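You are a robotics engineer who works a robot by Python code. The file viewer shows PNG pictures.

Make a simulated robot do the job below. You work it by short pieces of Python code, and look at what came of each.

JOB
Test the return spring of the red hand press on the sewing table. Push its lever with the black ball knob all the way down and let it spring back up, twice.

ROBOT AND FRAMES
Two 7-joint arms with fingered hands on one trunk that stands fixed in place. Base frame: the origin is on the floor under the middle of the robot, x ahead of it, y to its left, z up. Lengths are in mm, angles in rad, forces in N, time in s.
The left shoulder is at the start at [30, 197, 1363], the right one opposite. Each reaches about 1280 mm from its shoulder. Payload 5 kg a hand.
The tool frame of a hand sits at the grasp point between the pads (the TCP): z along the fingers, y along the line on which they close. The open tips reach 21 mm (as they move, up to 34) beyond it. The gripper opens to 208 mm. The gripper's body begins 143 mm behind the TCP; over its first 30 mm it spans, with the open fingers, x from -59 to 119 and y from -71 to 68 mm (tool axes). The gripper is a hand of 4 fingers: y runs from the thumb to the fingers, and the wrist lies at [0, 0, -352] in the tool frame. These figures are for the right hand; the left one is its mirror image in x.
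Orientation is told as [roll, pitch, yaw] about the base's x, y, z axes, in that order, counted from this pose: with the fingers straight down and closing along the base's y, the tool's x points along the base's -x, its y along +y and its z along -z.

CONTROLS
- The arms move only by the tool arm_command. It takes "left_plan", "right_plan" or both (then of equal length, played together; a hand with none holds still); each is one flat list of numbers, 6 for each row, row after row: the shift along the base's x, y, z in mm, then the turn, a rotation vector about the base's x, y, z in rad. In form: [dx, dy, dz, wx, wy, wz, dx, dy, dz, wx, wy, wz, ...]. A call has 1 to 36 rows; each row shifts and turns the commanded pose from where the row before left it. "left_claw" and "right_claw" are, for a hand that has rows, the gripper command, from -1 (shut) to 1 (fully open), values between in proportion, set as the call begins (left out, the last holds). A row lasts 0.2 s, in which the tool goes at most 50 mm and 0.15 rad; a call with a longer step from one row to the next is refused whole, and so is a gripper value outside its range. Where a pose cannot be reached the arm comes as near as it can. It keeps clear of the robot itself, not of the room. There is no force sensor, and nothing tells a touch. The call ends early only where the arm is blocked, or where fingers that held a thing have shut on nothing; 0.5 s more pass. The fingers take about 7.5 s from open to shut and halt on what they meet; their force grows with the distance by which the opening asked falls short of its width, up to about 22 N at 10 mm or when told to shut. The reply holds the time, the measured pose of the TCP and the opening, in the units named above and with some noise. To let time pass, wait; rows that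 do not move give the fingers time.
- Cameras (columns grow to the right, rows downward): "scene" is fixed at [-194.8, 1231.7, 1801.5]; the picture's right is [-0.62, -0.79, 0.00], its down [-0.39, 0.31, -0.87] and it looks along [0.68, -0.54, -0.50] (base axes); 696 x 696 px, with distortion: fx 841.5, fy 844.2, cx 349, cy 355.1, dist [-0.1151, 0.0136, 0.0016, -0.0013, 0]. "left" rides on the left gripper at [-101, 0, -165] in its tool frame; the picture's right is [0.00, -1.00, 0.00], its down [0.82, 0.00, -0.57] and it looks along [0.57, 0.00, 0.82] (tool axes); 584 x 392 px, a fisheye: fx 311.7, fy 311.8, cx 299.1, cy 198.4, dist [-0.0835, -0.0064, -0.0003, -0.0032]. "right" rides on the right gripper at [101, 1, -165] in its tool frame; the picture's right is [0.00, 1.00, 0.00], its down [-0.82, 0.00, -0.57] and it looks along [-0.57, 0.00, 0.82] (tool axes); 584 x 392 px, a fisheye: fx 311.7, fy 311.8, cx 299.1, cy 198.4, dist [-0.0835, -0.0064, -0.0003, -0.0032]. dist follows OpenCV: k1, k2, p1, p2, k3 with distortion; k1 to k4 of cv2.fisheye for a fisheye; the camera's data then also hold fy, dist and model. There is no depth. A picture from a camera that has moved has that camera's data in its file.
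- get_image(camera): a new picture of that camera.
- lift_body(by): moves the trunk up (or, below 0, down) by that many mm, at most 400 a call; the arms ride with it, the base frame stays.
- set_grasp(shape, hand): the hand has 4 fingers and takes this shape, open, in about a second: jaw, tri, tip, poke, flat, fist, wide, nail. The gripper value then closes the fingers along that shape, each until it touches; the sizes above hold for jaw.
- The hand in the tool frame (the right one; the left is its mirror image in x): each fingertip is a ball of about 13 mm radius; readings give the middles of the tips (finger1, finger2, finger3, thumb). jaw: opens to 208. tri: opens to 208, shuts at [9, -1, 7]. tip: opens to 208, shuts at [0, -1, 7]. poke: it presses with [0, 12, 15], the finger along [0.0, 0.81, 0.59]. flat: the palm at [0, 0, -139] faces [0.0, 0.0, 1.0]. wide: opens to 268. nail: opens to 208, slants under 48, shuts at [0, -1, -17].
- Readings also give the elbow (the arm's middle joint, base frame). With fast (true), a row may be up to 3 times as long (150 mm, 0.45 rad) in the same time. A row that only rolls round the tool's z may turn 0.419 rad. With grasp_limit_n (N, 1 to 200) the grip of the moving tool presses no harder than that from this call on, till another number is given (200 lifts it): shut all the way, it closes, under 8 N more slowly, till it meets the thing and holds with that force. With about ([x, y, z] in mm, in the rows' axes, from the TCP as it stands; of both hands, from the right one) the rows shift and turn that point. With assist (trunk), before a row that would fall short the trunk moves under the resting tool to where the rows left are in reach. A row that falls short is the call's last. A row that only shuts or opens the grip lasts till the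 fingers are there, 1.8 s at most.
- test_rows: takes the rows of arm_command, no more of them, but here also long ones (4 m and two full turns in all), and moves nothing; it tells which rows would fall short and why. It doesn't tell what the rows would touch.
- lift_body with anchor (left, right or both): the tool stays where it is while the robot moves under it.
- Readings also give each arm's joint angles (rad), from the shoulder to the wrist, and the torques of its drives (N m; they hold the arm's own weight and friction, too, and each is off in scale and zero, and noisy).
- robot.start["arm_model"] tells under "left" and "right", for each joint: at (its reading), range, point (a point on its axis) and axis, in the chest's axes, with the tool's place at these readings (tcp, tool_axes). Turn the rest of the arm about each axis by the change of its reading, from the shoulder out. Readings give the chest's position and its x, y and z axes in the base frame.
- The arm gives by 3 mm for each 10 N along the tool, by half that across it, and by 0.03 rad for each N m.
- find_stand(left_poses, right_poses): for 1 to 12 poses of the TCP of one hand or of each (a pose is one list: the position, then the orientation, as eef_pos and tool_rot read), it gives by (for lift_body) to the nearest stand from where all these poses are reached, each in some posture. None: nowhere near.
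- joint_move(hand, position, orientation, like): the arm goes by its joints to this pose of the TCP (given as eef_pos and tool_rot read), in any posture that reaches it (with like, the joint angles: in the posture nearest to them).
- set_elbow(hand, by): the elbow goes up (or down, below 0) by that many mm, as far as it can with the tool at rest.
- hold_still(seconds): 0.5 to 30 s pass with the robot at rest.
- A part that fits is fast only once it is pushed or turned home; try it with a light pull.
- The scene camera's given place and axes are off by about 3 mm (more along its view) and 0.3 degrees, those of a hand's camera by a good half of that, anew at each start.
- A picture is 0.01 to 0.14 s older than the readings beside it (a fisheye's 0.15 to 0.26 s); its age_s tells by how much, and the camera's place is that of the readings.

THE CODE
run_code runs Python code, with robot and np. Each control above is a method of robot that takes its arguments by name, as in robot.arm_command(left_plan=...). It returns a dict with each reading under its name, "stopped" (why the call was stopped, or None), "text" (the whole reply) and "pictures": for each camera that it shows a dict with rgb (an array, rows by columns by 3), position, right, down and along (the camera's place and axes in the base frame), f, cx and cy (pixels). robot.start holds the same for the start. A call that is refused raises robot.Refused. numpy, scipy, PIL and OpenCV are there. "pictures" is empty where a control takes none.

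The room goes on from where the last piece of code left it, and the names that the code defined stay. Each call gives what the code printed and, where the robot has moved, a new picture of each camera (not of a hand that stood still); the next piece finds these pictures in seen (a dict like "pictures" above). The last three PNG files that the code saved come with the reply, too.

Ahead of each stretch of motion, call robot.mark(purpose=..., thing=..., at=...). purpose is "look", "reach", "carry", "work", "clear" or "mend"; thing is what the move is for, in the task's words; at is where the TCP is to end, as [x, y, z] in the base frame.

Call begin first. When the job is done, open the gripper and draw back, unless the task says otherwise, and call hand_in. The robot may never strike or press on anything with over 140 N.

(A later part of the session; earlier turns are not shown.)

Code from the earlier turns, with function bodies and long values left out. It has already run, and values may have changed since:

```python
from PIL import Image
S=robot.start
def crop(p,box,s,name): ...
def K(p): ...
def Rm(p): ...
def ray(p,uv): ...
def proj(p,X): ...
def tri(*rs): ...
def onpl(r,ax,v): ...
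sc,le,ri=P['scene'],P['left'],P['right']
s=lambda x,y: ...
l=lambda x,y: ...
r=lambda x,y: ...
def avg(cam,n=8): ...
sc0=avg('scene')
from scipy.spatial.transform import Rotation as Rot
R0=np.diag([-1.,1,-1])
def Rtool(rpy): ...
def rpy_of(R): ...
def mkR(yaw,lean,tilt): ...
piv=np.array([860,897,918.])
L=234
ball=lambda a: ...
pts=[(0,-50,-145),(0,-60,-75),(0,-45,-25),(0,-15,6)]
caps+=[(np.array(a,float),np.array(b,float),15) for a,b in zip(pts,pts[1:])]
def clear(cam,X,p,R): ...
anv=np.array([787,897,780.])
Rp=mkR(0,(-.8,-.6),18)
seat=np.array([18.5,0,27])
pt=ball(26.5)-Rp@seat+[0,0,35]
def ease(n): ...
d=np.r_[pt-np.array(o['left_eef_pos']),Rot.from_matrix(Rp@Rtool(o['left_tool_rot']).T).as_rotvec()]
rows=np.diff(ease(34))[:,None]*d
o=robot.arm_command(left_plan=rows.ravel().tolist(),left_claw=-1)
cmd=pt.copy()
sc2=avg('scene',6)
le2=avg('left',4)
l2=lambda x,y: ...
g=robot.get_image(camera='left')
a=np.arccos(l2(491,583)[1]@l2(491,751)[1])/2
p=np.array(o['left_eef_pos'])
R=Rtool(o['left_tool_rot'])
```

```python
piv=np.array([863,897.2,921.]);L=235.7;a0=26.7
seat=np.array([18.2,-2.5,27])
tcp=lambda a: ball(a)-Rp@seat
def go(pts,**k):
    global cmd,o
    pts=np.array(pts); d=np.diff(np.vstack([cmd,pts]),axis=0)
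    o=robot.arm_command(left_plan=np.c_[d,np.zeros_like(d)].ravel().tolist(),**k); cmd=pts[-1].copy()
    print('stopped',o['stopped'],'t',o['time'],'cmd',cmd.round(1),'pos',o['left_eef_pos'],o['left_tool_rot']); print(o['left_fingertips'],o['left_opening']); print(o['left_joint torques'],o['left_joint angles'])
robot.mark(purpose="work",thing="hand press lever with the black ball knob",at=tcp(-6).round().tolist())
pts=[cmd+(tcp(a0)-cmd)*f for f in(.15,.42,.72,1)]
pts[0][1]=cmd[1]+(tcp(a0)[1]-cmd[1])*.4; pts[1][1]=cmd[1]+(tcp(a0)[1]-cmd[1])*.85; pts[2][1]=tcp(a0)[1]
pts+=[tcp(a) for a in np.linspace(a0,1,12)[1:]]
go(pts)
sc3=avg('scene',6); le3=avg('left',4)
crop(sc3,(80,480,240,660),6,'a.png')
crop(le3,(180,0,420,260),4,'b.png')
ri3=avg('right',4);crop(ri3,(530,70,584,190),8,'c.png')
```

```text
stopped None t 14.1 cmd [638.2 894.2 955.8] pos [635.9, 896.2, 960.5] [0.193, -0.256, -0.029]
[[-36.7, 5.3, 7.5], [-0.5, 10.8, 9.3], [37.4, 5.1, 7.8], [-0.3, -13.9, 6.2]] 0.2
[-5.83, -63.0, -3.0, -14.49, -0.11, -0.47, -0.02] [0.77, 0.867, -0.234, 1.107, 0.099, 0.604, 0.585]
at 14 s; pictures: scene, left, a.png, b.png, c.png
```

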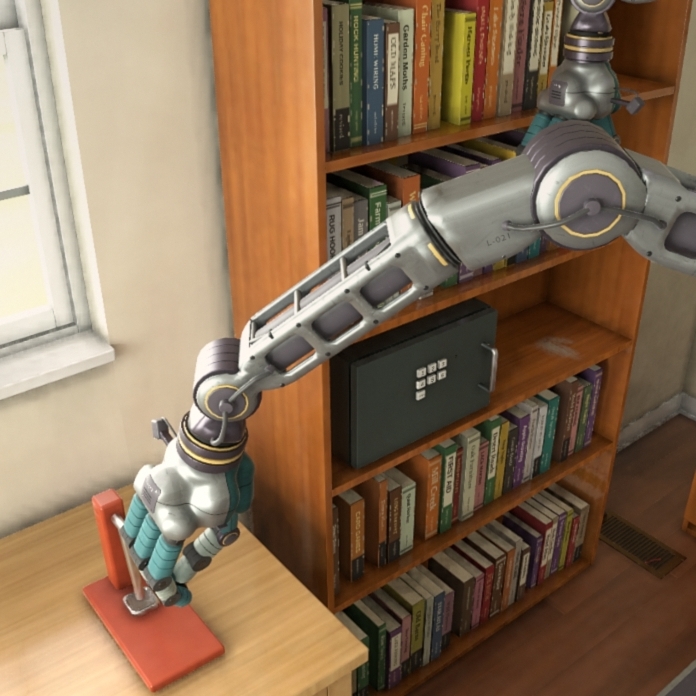

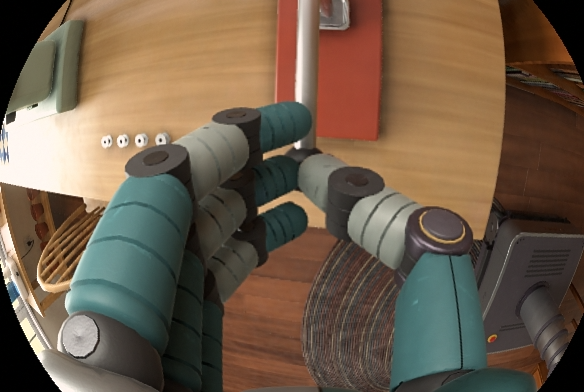

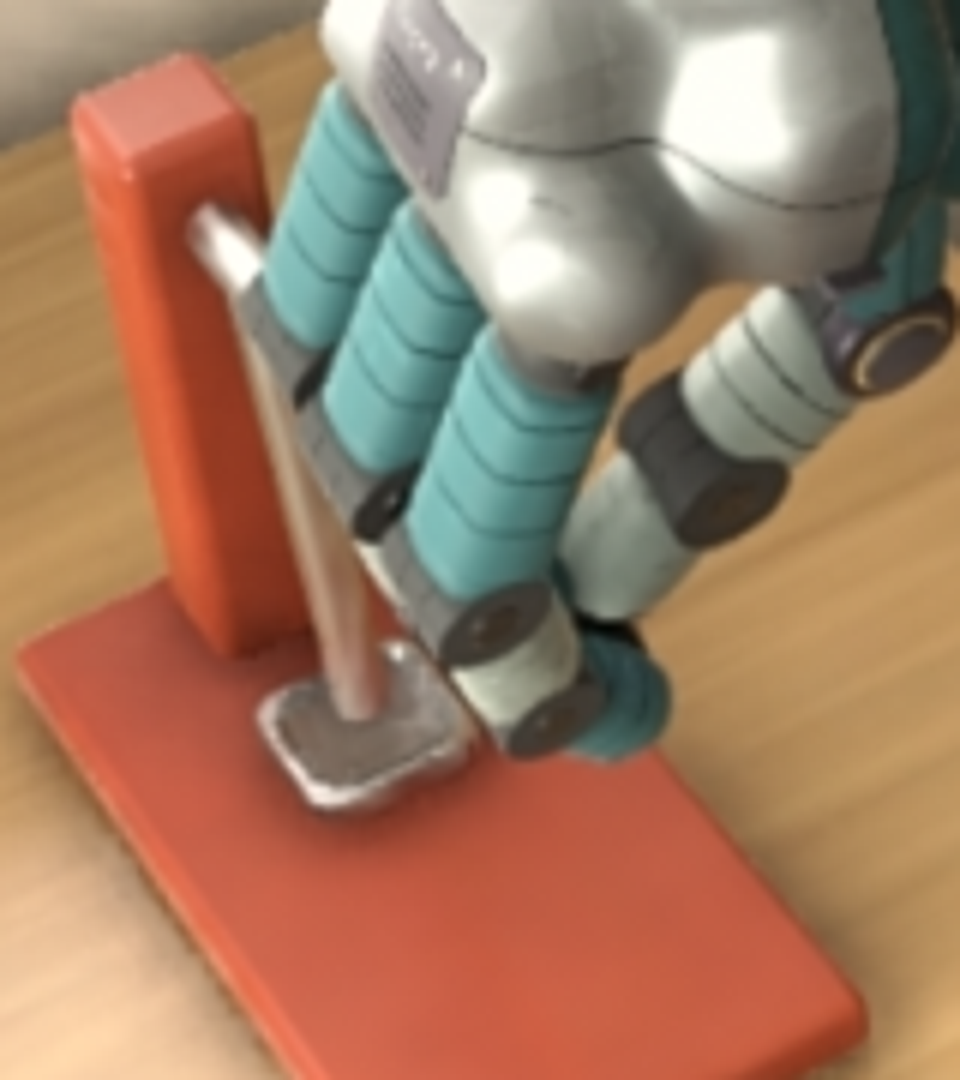

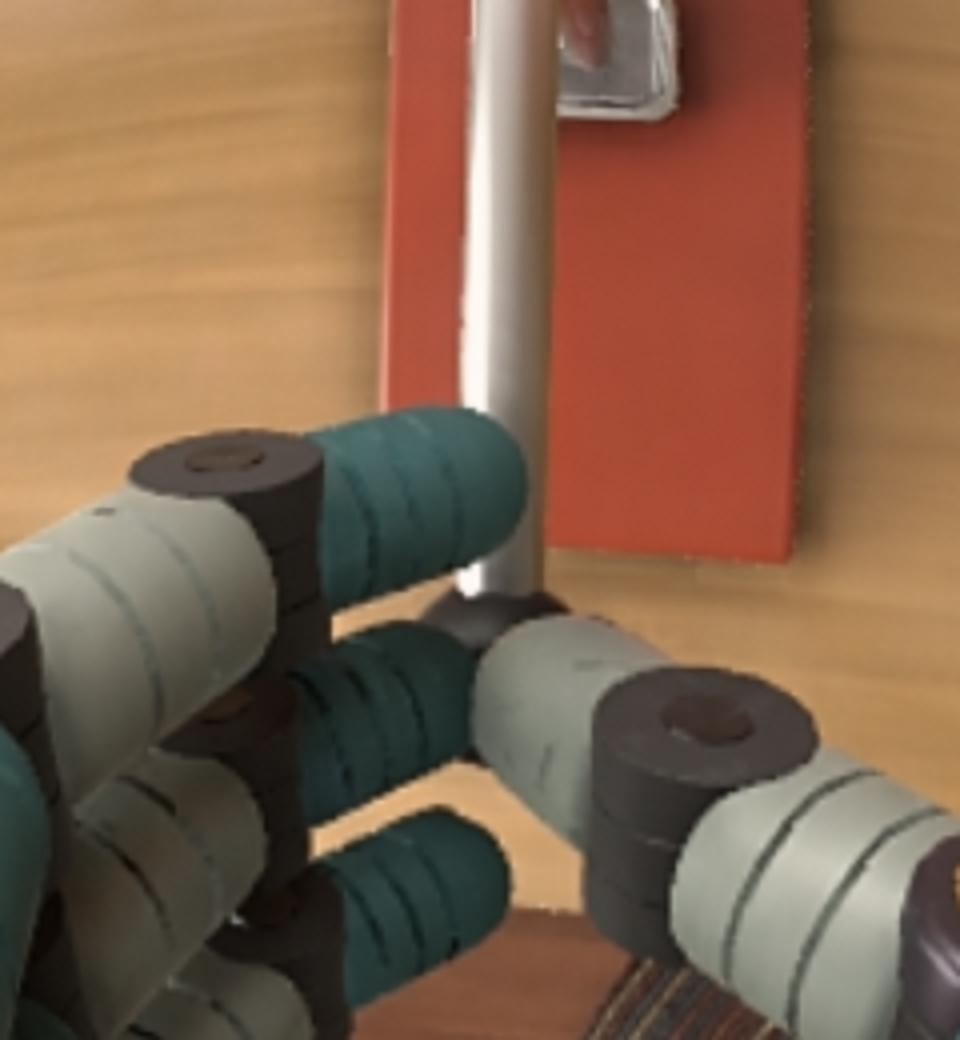

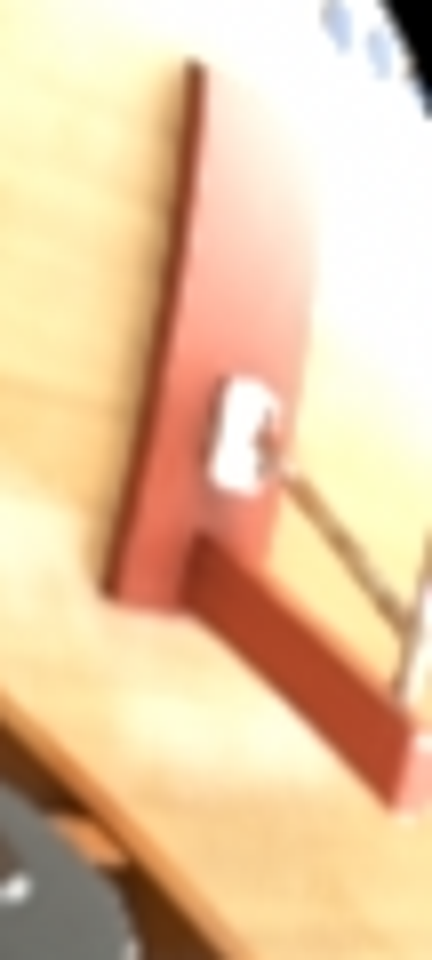

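```python
s3=lambda x,y: ray(sc,(80+x/6-.5,480+y/6-.5))
r3=lambda x,y: ray(ri3,(530+x/8-.5,70+y/8-.5))
e=onpl(s3(355,700),1,896); e0=onpl(s(465,632),1,896); print(e0,e, onpl(s3(300,480),1,896))
pv=np.array([860,896,918.])
for X in(e0,e,onpl(s3(365,720),1,896)): print(X,np.linalg.norm(X-pv),np.degrees(np.arctan2(X[2]-pv[2],pv[0]-X[0])))
print(tri(s3(355,700),r3(263,436)))
for n,(x,y) in dict(a=(258,705),b=(325,803),c=(478,735),d=(405,640)).items(): print(n,[onpl(s3(x,y),2,z) for z in(775,780)])
am=S['arm_model']['left']
def jac(o):
    q=np.array(o['left_joint angles'])-am['at'];P_=np.array(am['point']);A=np.array(am['axis']);t=np.array(am['tcp'])
    for i in range(7):
        Ri=Rot.from_rotvec(A[i]*q[i]).as_matrix()
        P_[i+1:]=(P_[i+1:]-P_[i])@Ri.T+P_[i];A[i+1:]=A[i+1:]@Ri.T;t=Ri@(t-P_[i])+P_[i]
    return np.cross(A,t-P_)/1000
print(jac(o).round(2))
```

```text
[727.6 896.  834.8] [791.9 896.  781.3] [802.7 896.  854.6]
[727.6 896.  834.8] 156.37135287513505 -32.14520451827381
[791.9 896.  781.3] 152.72360655772903 -63.51883716636563
[786.8 896.  777.8] 158.15903388678126 -62.43043118870864
(array([786.1, 898.3, 788.1]), [0.6, 0.6])
a [array([812.4, 916.3, 775. ]), array([807.5, 917.9, 780. ])]
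b [array([768.5, 917.5, 775. ]), array([763.8, 919. , 780. ])]
c [array([765.7, 872.8, 775. ]), array([761. , 874.5, 780. ])]
d [array([810.2, 872.4, 775. ]), array([805.3, 874.2, 780. ])]
[[-0.8   0.56 -0.22]
 [-0.1  -0.44 -0.9 ]
 [ 0.6  -0.48  0.05]
 [-0.34 -0.47 -0.47]
 [ 0.16 -0.11  0.02]
 [-0.18 -0.28 -0.1 ]
 [ 0.   -0.    0.  ]]
at 14 s; pictures: none, as the robot has not moved
```

```python
go([tcp(a) for a in (0.2,-0.6,-1.2)])
sc4=avg('scene',6); le4=avg('left',4)
def pair(ps,box,s_,name):
    ims=[Image.fromarray(np.asarray(p['rgb']).astype(np.uint8)).crop(box) for p in ps]
    ims=[np.asarray(i.resize((i.width*s_,i.height*s_),Image.BICUBIC)) for i in ims]
    Image.fromarray(np.hstack(ims)).save(name)
pair([sc3,sc4],(100,500,200,630),6,'a.png')
pair([le3,le4],(250,0,400,220),4,'b.png')
print(le3['position'],le4['position'])
```

```text
stopped None t 14.8 cmd [638.2 894.2 946.7] pos [636.1, 896.3, 960.1] [0.198, -0.255, -0.029]
[[-36.7, 5.3, 7.5], [-0.5, 10.8, 9.3], [37.4, 5.1, 7.8], [-0.3, -13.9, 6.2]] 0.2
[-5.86, -48.2, -3.91, -9.52, -0.06, -0.51, 0.2] [0.768, 0.874, -0.237, 1.1, 0.099, 0.606, 0.588]
[ 691.5  862.7 1144.2] [ 691.   862.7 1142.7]
at 15 s; pictures: scene, a.png, b.png
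```

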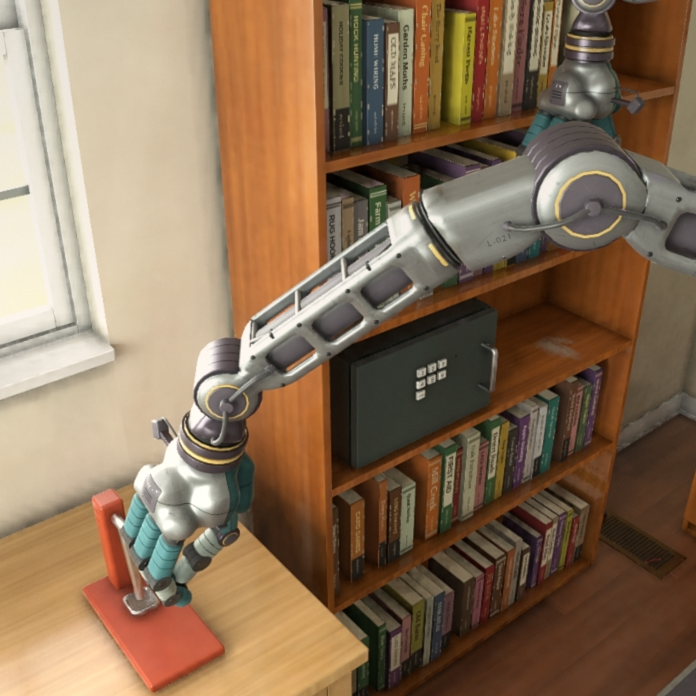

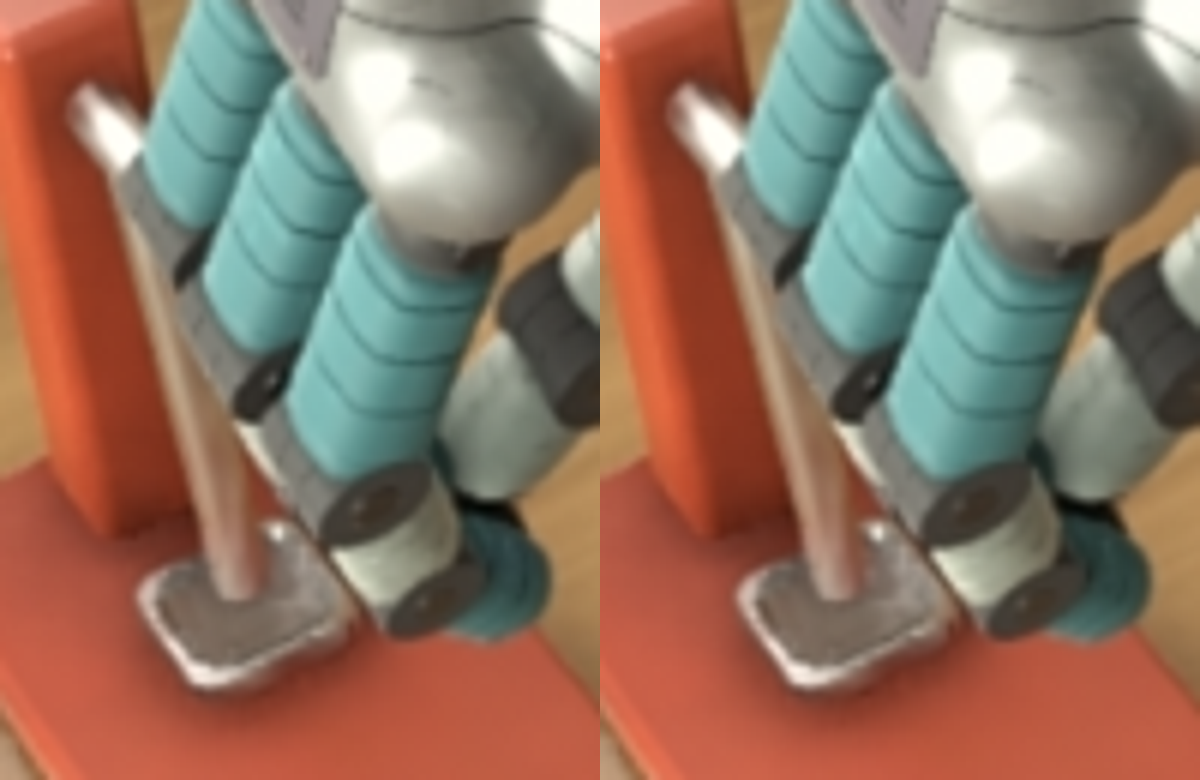

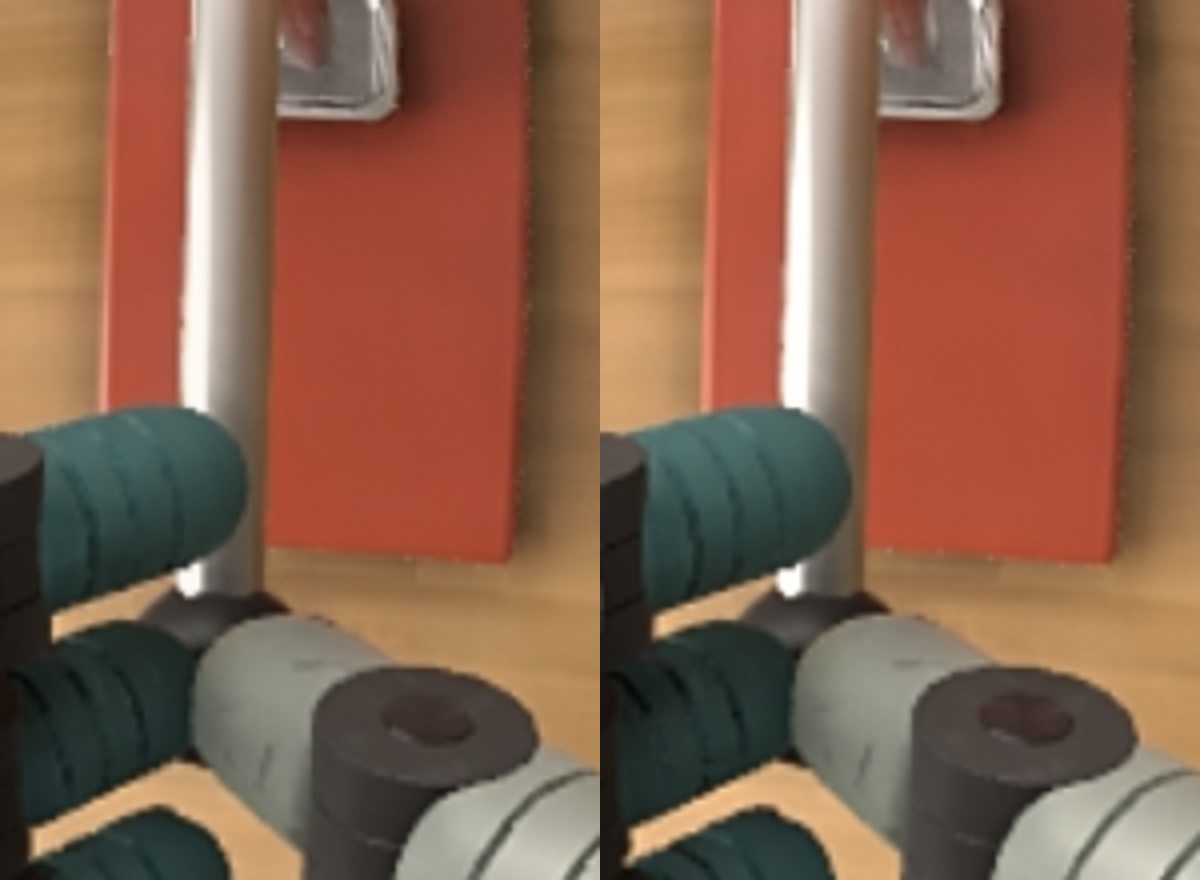

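```python
top=tcp(a0)+[0,0,35]
robot.mark(purpose="clear",thing="hand press lever with the black ball knob",at=top.round().tolist())
go([tcp(4),tcp(14),tcp(25),top-[0,0,10],top])
import time; time.sleep(0.5)
sc5=avg('scene',6); le5=avg('left',4)
pair([sc0,sc5],(80,480,230,696),4,'a.png')
pair([le2,le5],(250,0,400,220),4,'b.png')
```

```text
stopped None t 16.3 cmd [ 663.3  894.2 1092.5] pos [663.5, 895.3, 1091.7] [0.186, -0.254, -0.027]
[[-37.8, 6.4, 8.2], [-0.5, 10.8, 9.3], [37.2, 5.7, 7.6], [0.1, -13.2, 4.8]] 0.2
[-7.42, -72.18, -3.21, -20.79, 0.04, -1.6, 0.02] [0.691, 0.766, -0.283, 1.011, 0.08, 0.817, 0.644]
at 16 s; pictures: scene, left, a.png, b.png
```

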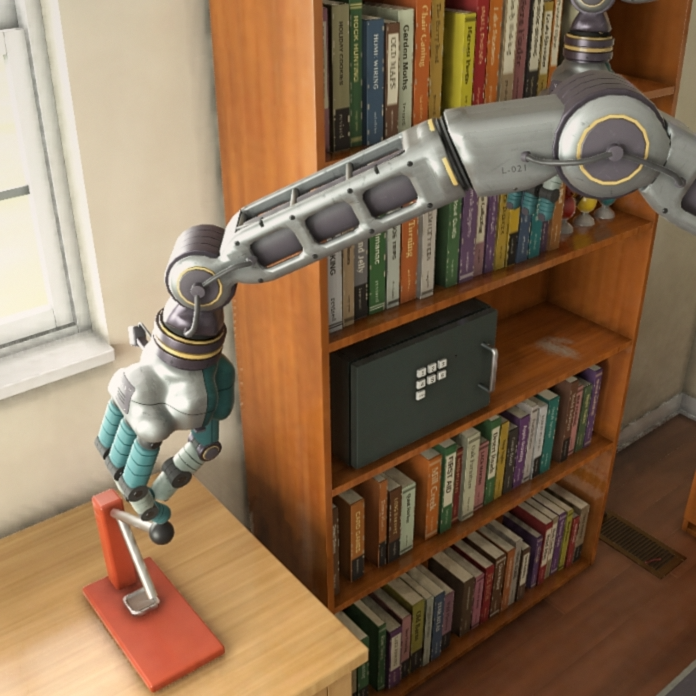

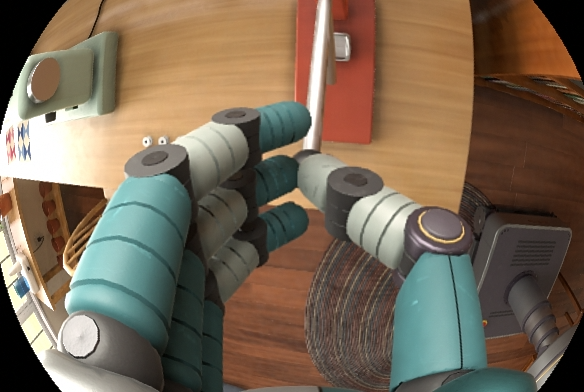

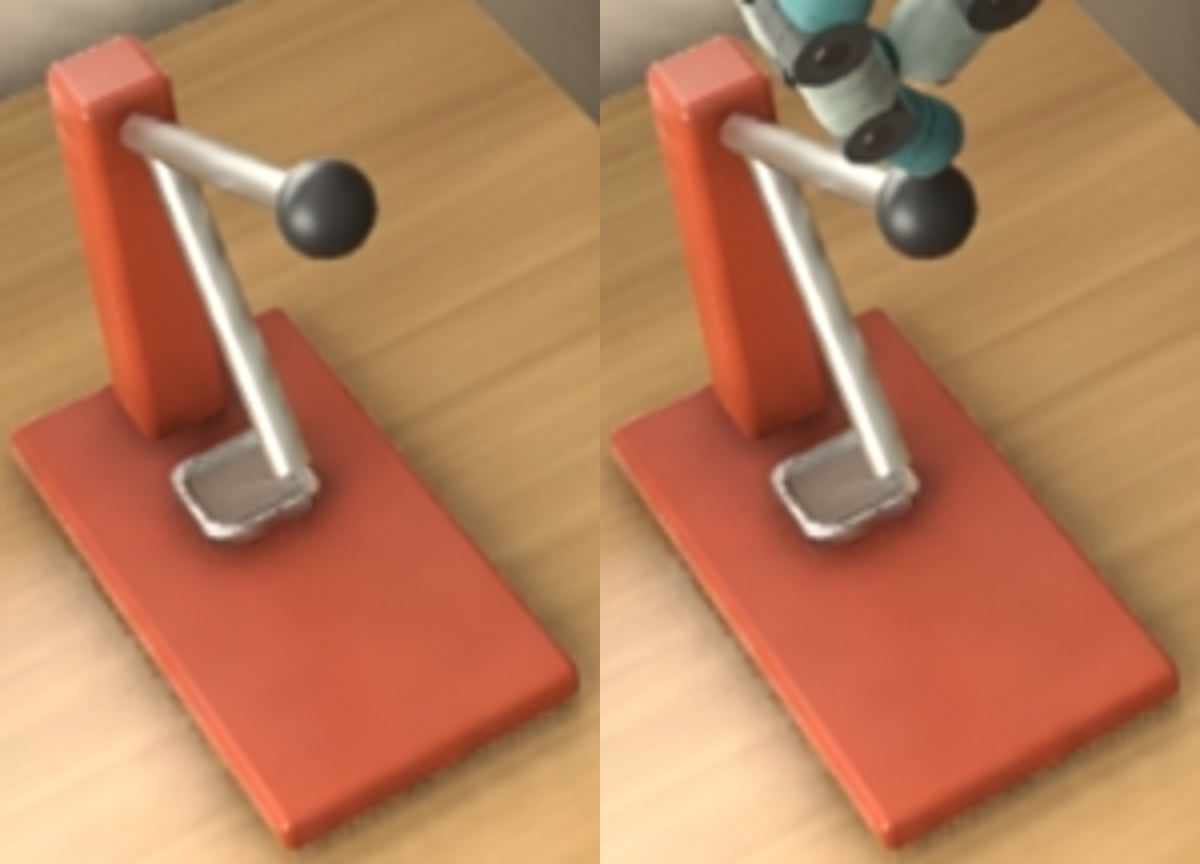

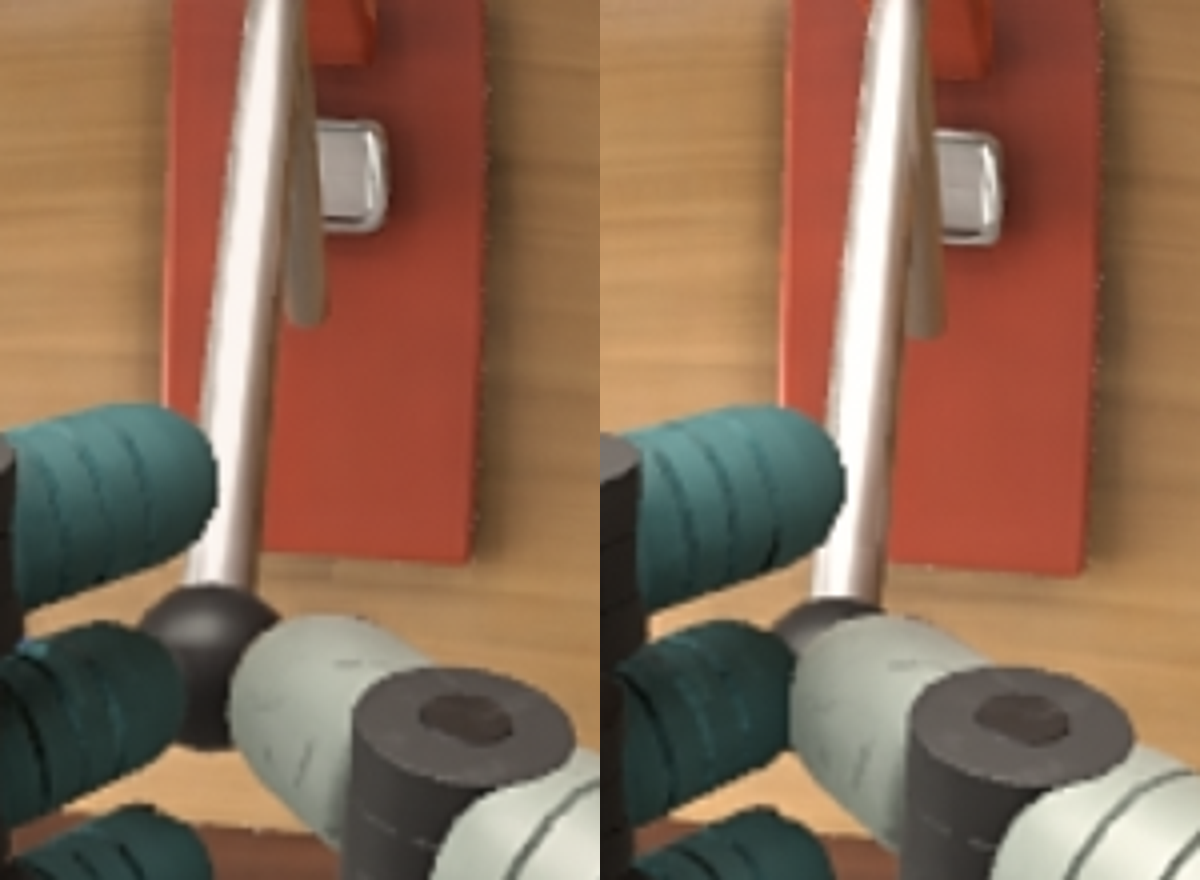

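```python
robot.mark(purpose="work",thing="hand press lever with the black ball knob",at=tcp(-1).round().tolist())
pts=[cmd+(tcp(a0)-cmd)*f for f in(.15,.42,.72,1)]
pts+=[tcp(a) for a in np.linspace(a0,3,11)[1:]]+[tcp(a) for a in(1.2,-0.2,-1)]
go(pts)
sc6=avg('scene',6); le6=avg('left',4)
pair([sc4,sc6],(100,500,200,630),6,'a.png')
pair([le4,le6],(250,0,400,220),4,'b.png')
```

```text
stopped None t 20.0 cmd [638.2 894.2 947.5] pos [639.2, 897.2, 961.0] [0.201, -0.26, -0.028]
[[-36.3, 4.9, 7.7], [-0.5, 10.8, 9.3], [37.4, 5.0, 8.5], [-0.7, -14.0, 6.1]] 0.2
[-4.5, -48.81, -3.08, -9.47, -0.51, 0.67, 0.05] [0.761, 0.873, -0.246, 1.101, 0.113, 0.597, 0.581]
at 20 s; pictures: scene, left, a.png, b.png
```

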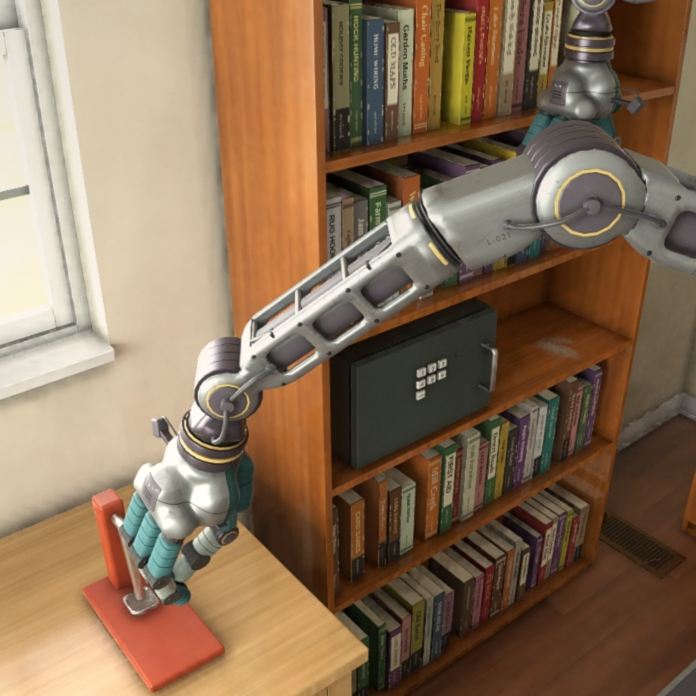

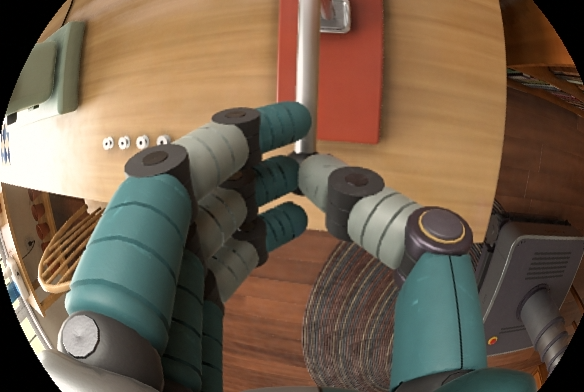

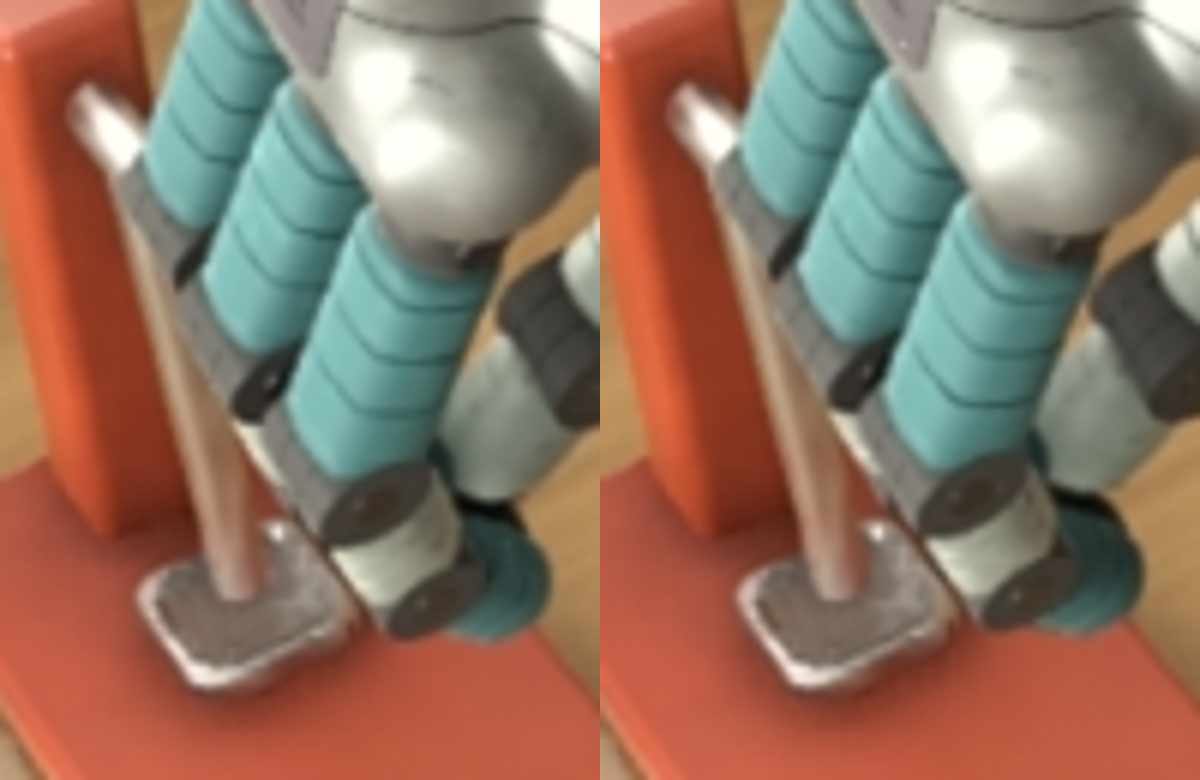

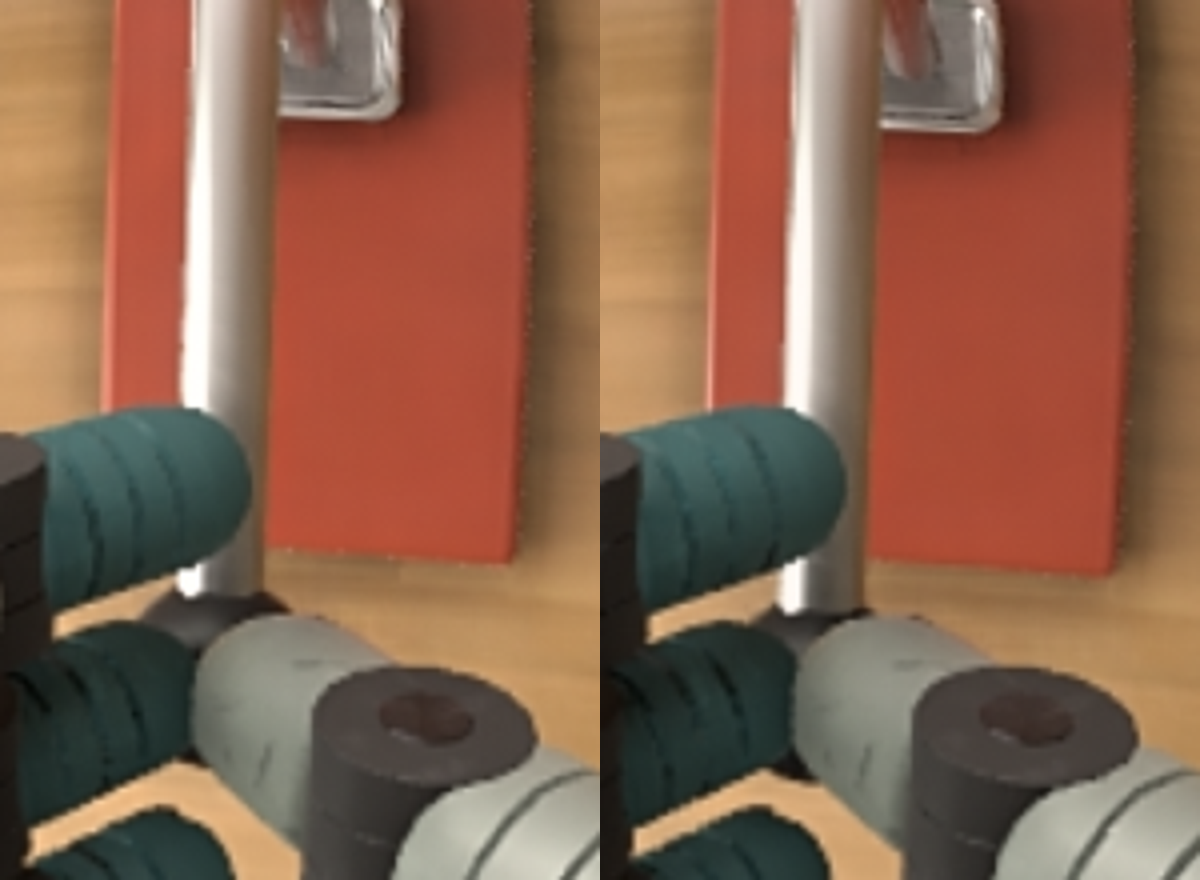

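```python
end=np.array([570,730,1230.])
robot.mark(purpose="clear",thing="hand press lever with the black ball knob",at=end.tolist())
go([tcp(4),tcp(14),tcp(25),top-[0,0,5],top+[-5,-5,20]])
go([cmd+(end-cmd)*f for f in ease(30)[1:]],left_claw=1)
sc7=avg('scene',6); le7=avg('left',3)
pair([sc0,sc7],(80,480,230,696),4,'a.png')
crop(le7,(0,0,420,240),3,'b.png')
```

```text
stopped None t 21.9 cmd [ 658.3  889.2 1112.5] pos [658.0, 889.8, 1112.4] [0.187, -0.252, -0.027]
[[-36.8, 7.5, 8.2], [-0.5, 10.8, 9.3], [37.7, 7.0, 8.4], [-0.2, -13.6, 5.0]] 0.2
[-6.79, -70.66, -3.19, -19.26, 0.02, -1.66, -0.03] [0.686, 0.724, -0.271, 1.044, 0.058, 0.822, 0.656]
stopped None t 29.7 cmd [ 570.  730. 1230.] pos [570.0, 730.6, 1230.0] [0.187, -0.253, -0.03]
[[-37.3, 117.2, 8.6], [0.4, 116.8, 8.8], [36.6, 117.1, 8.0], [0.0, -119.3, 6.3]] 207.1
[-3.91, -47.96, -1.22, -19.2, -0.36, -1.86, 0.04] [0.394, 0.264, -0.394, 1.653, -0.133, 0.698, 0.852]
at 30 s; pictures: scene, left, a.png, b.png
```

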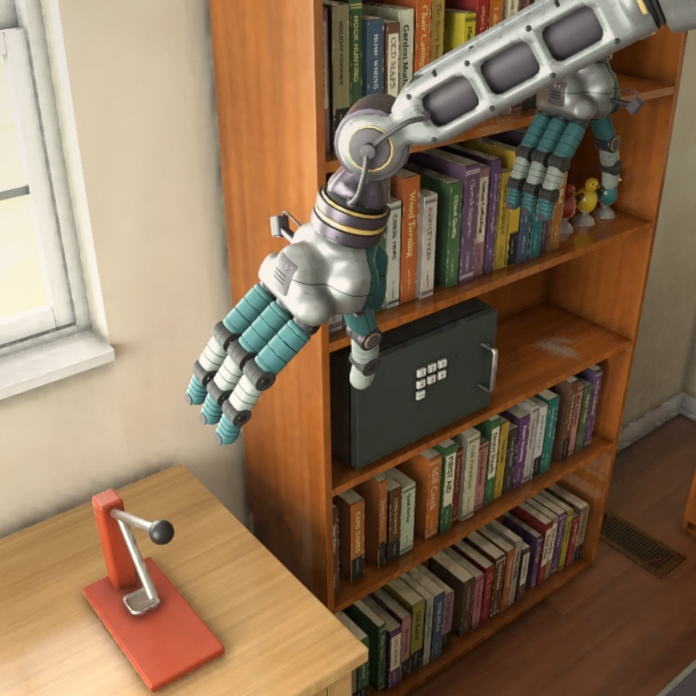

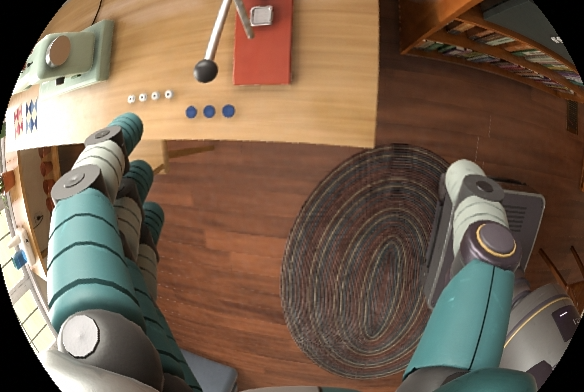

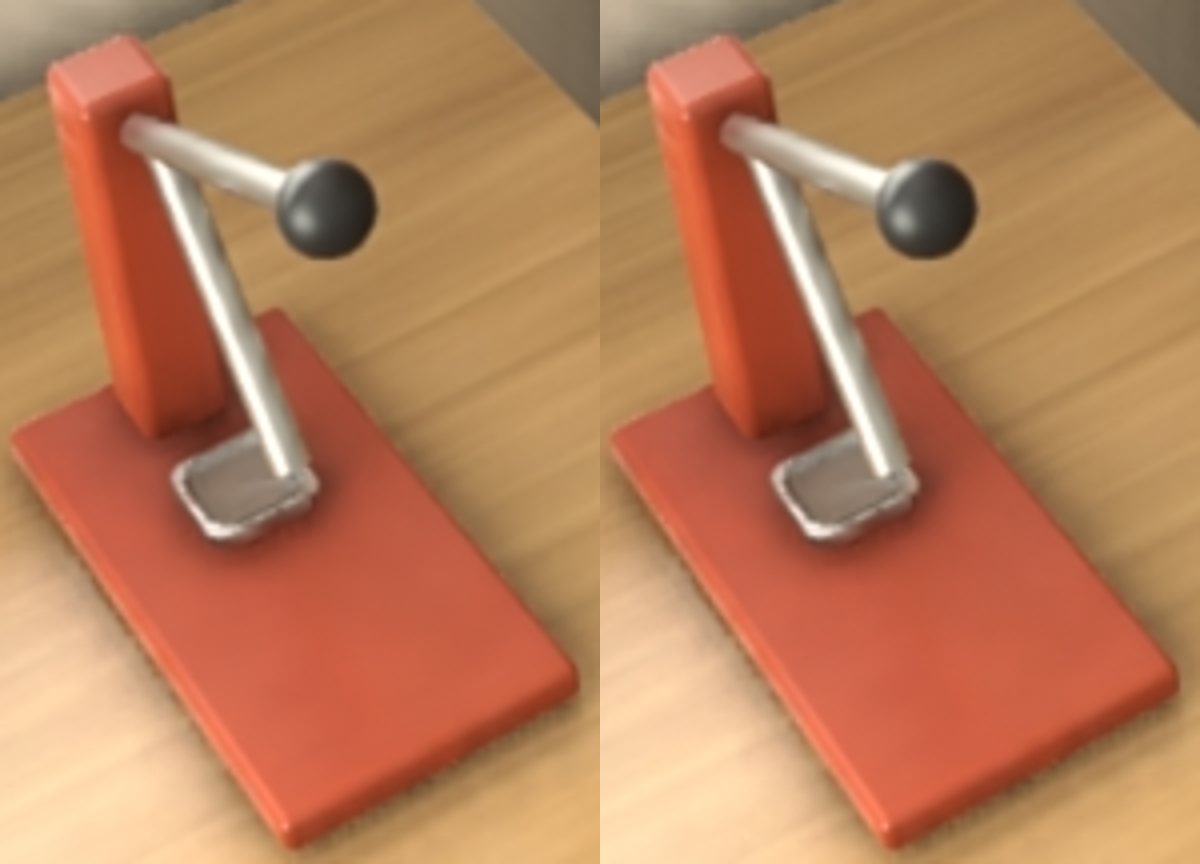

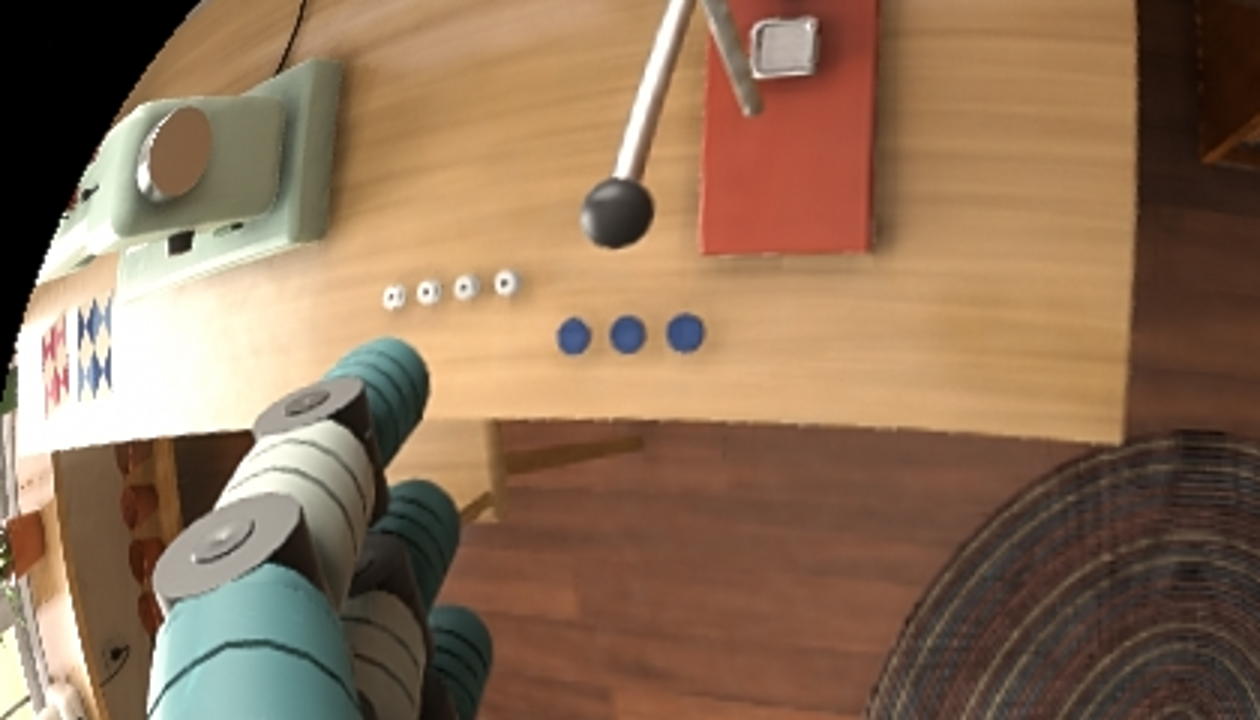

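Request:
hand_in()

```text
Handed in.
```

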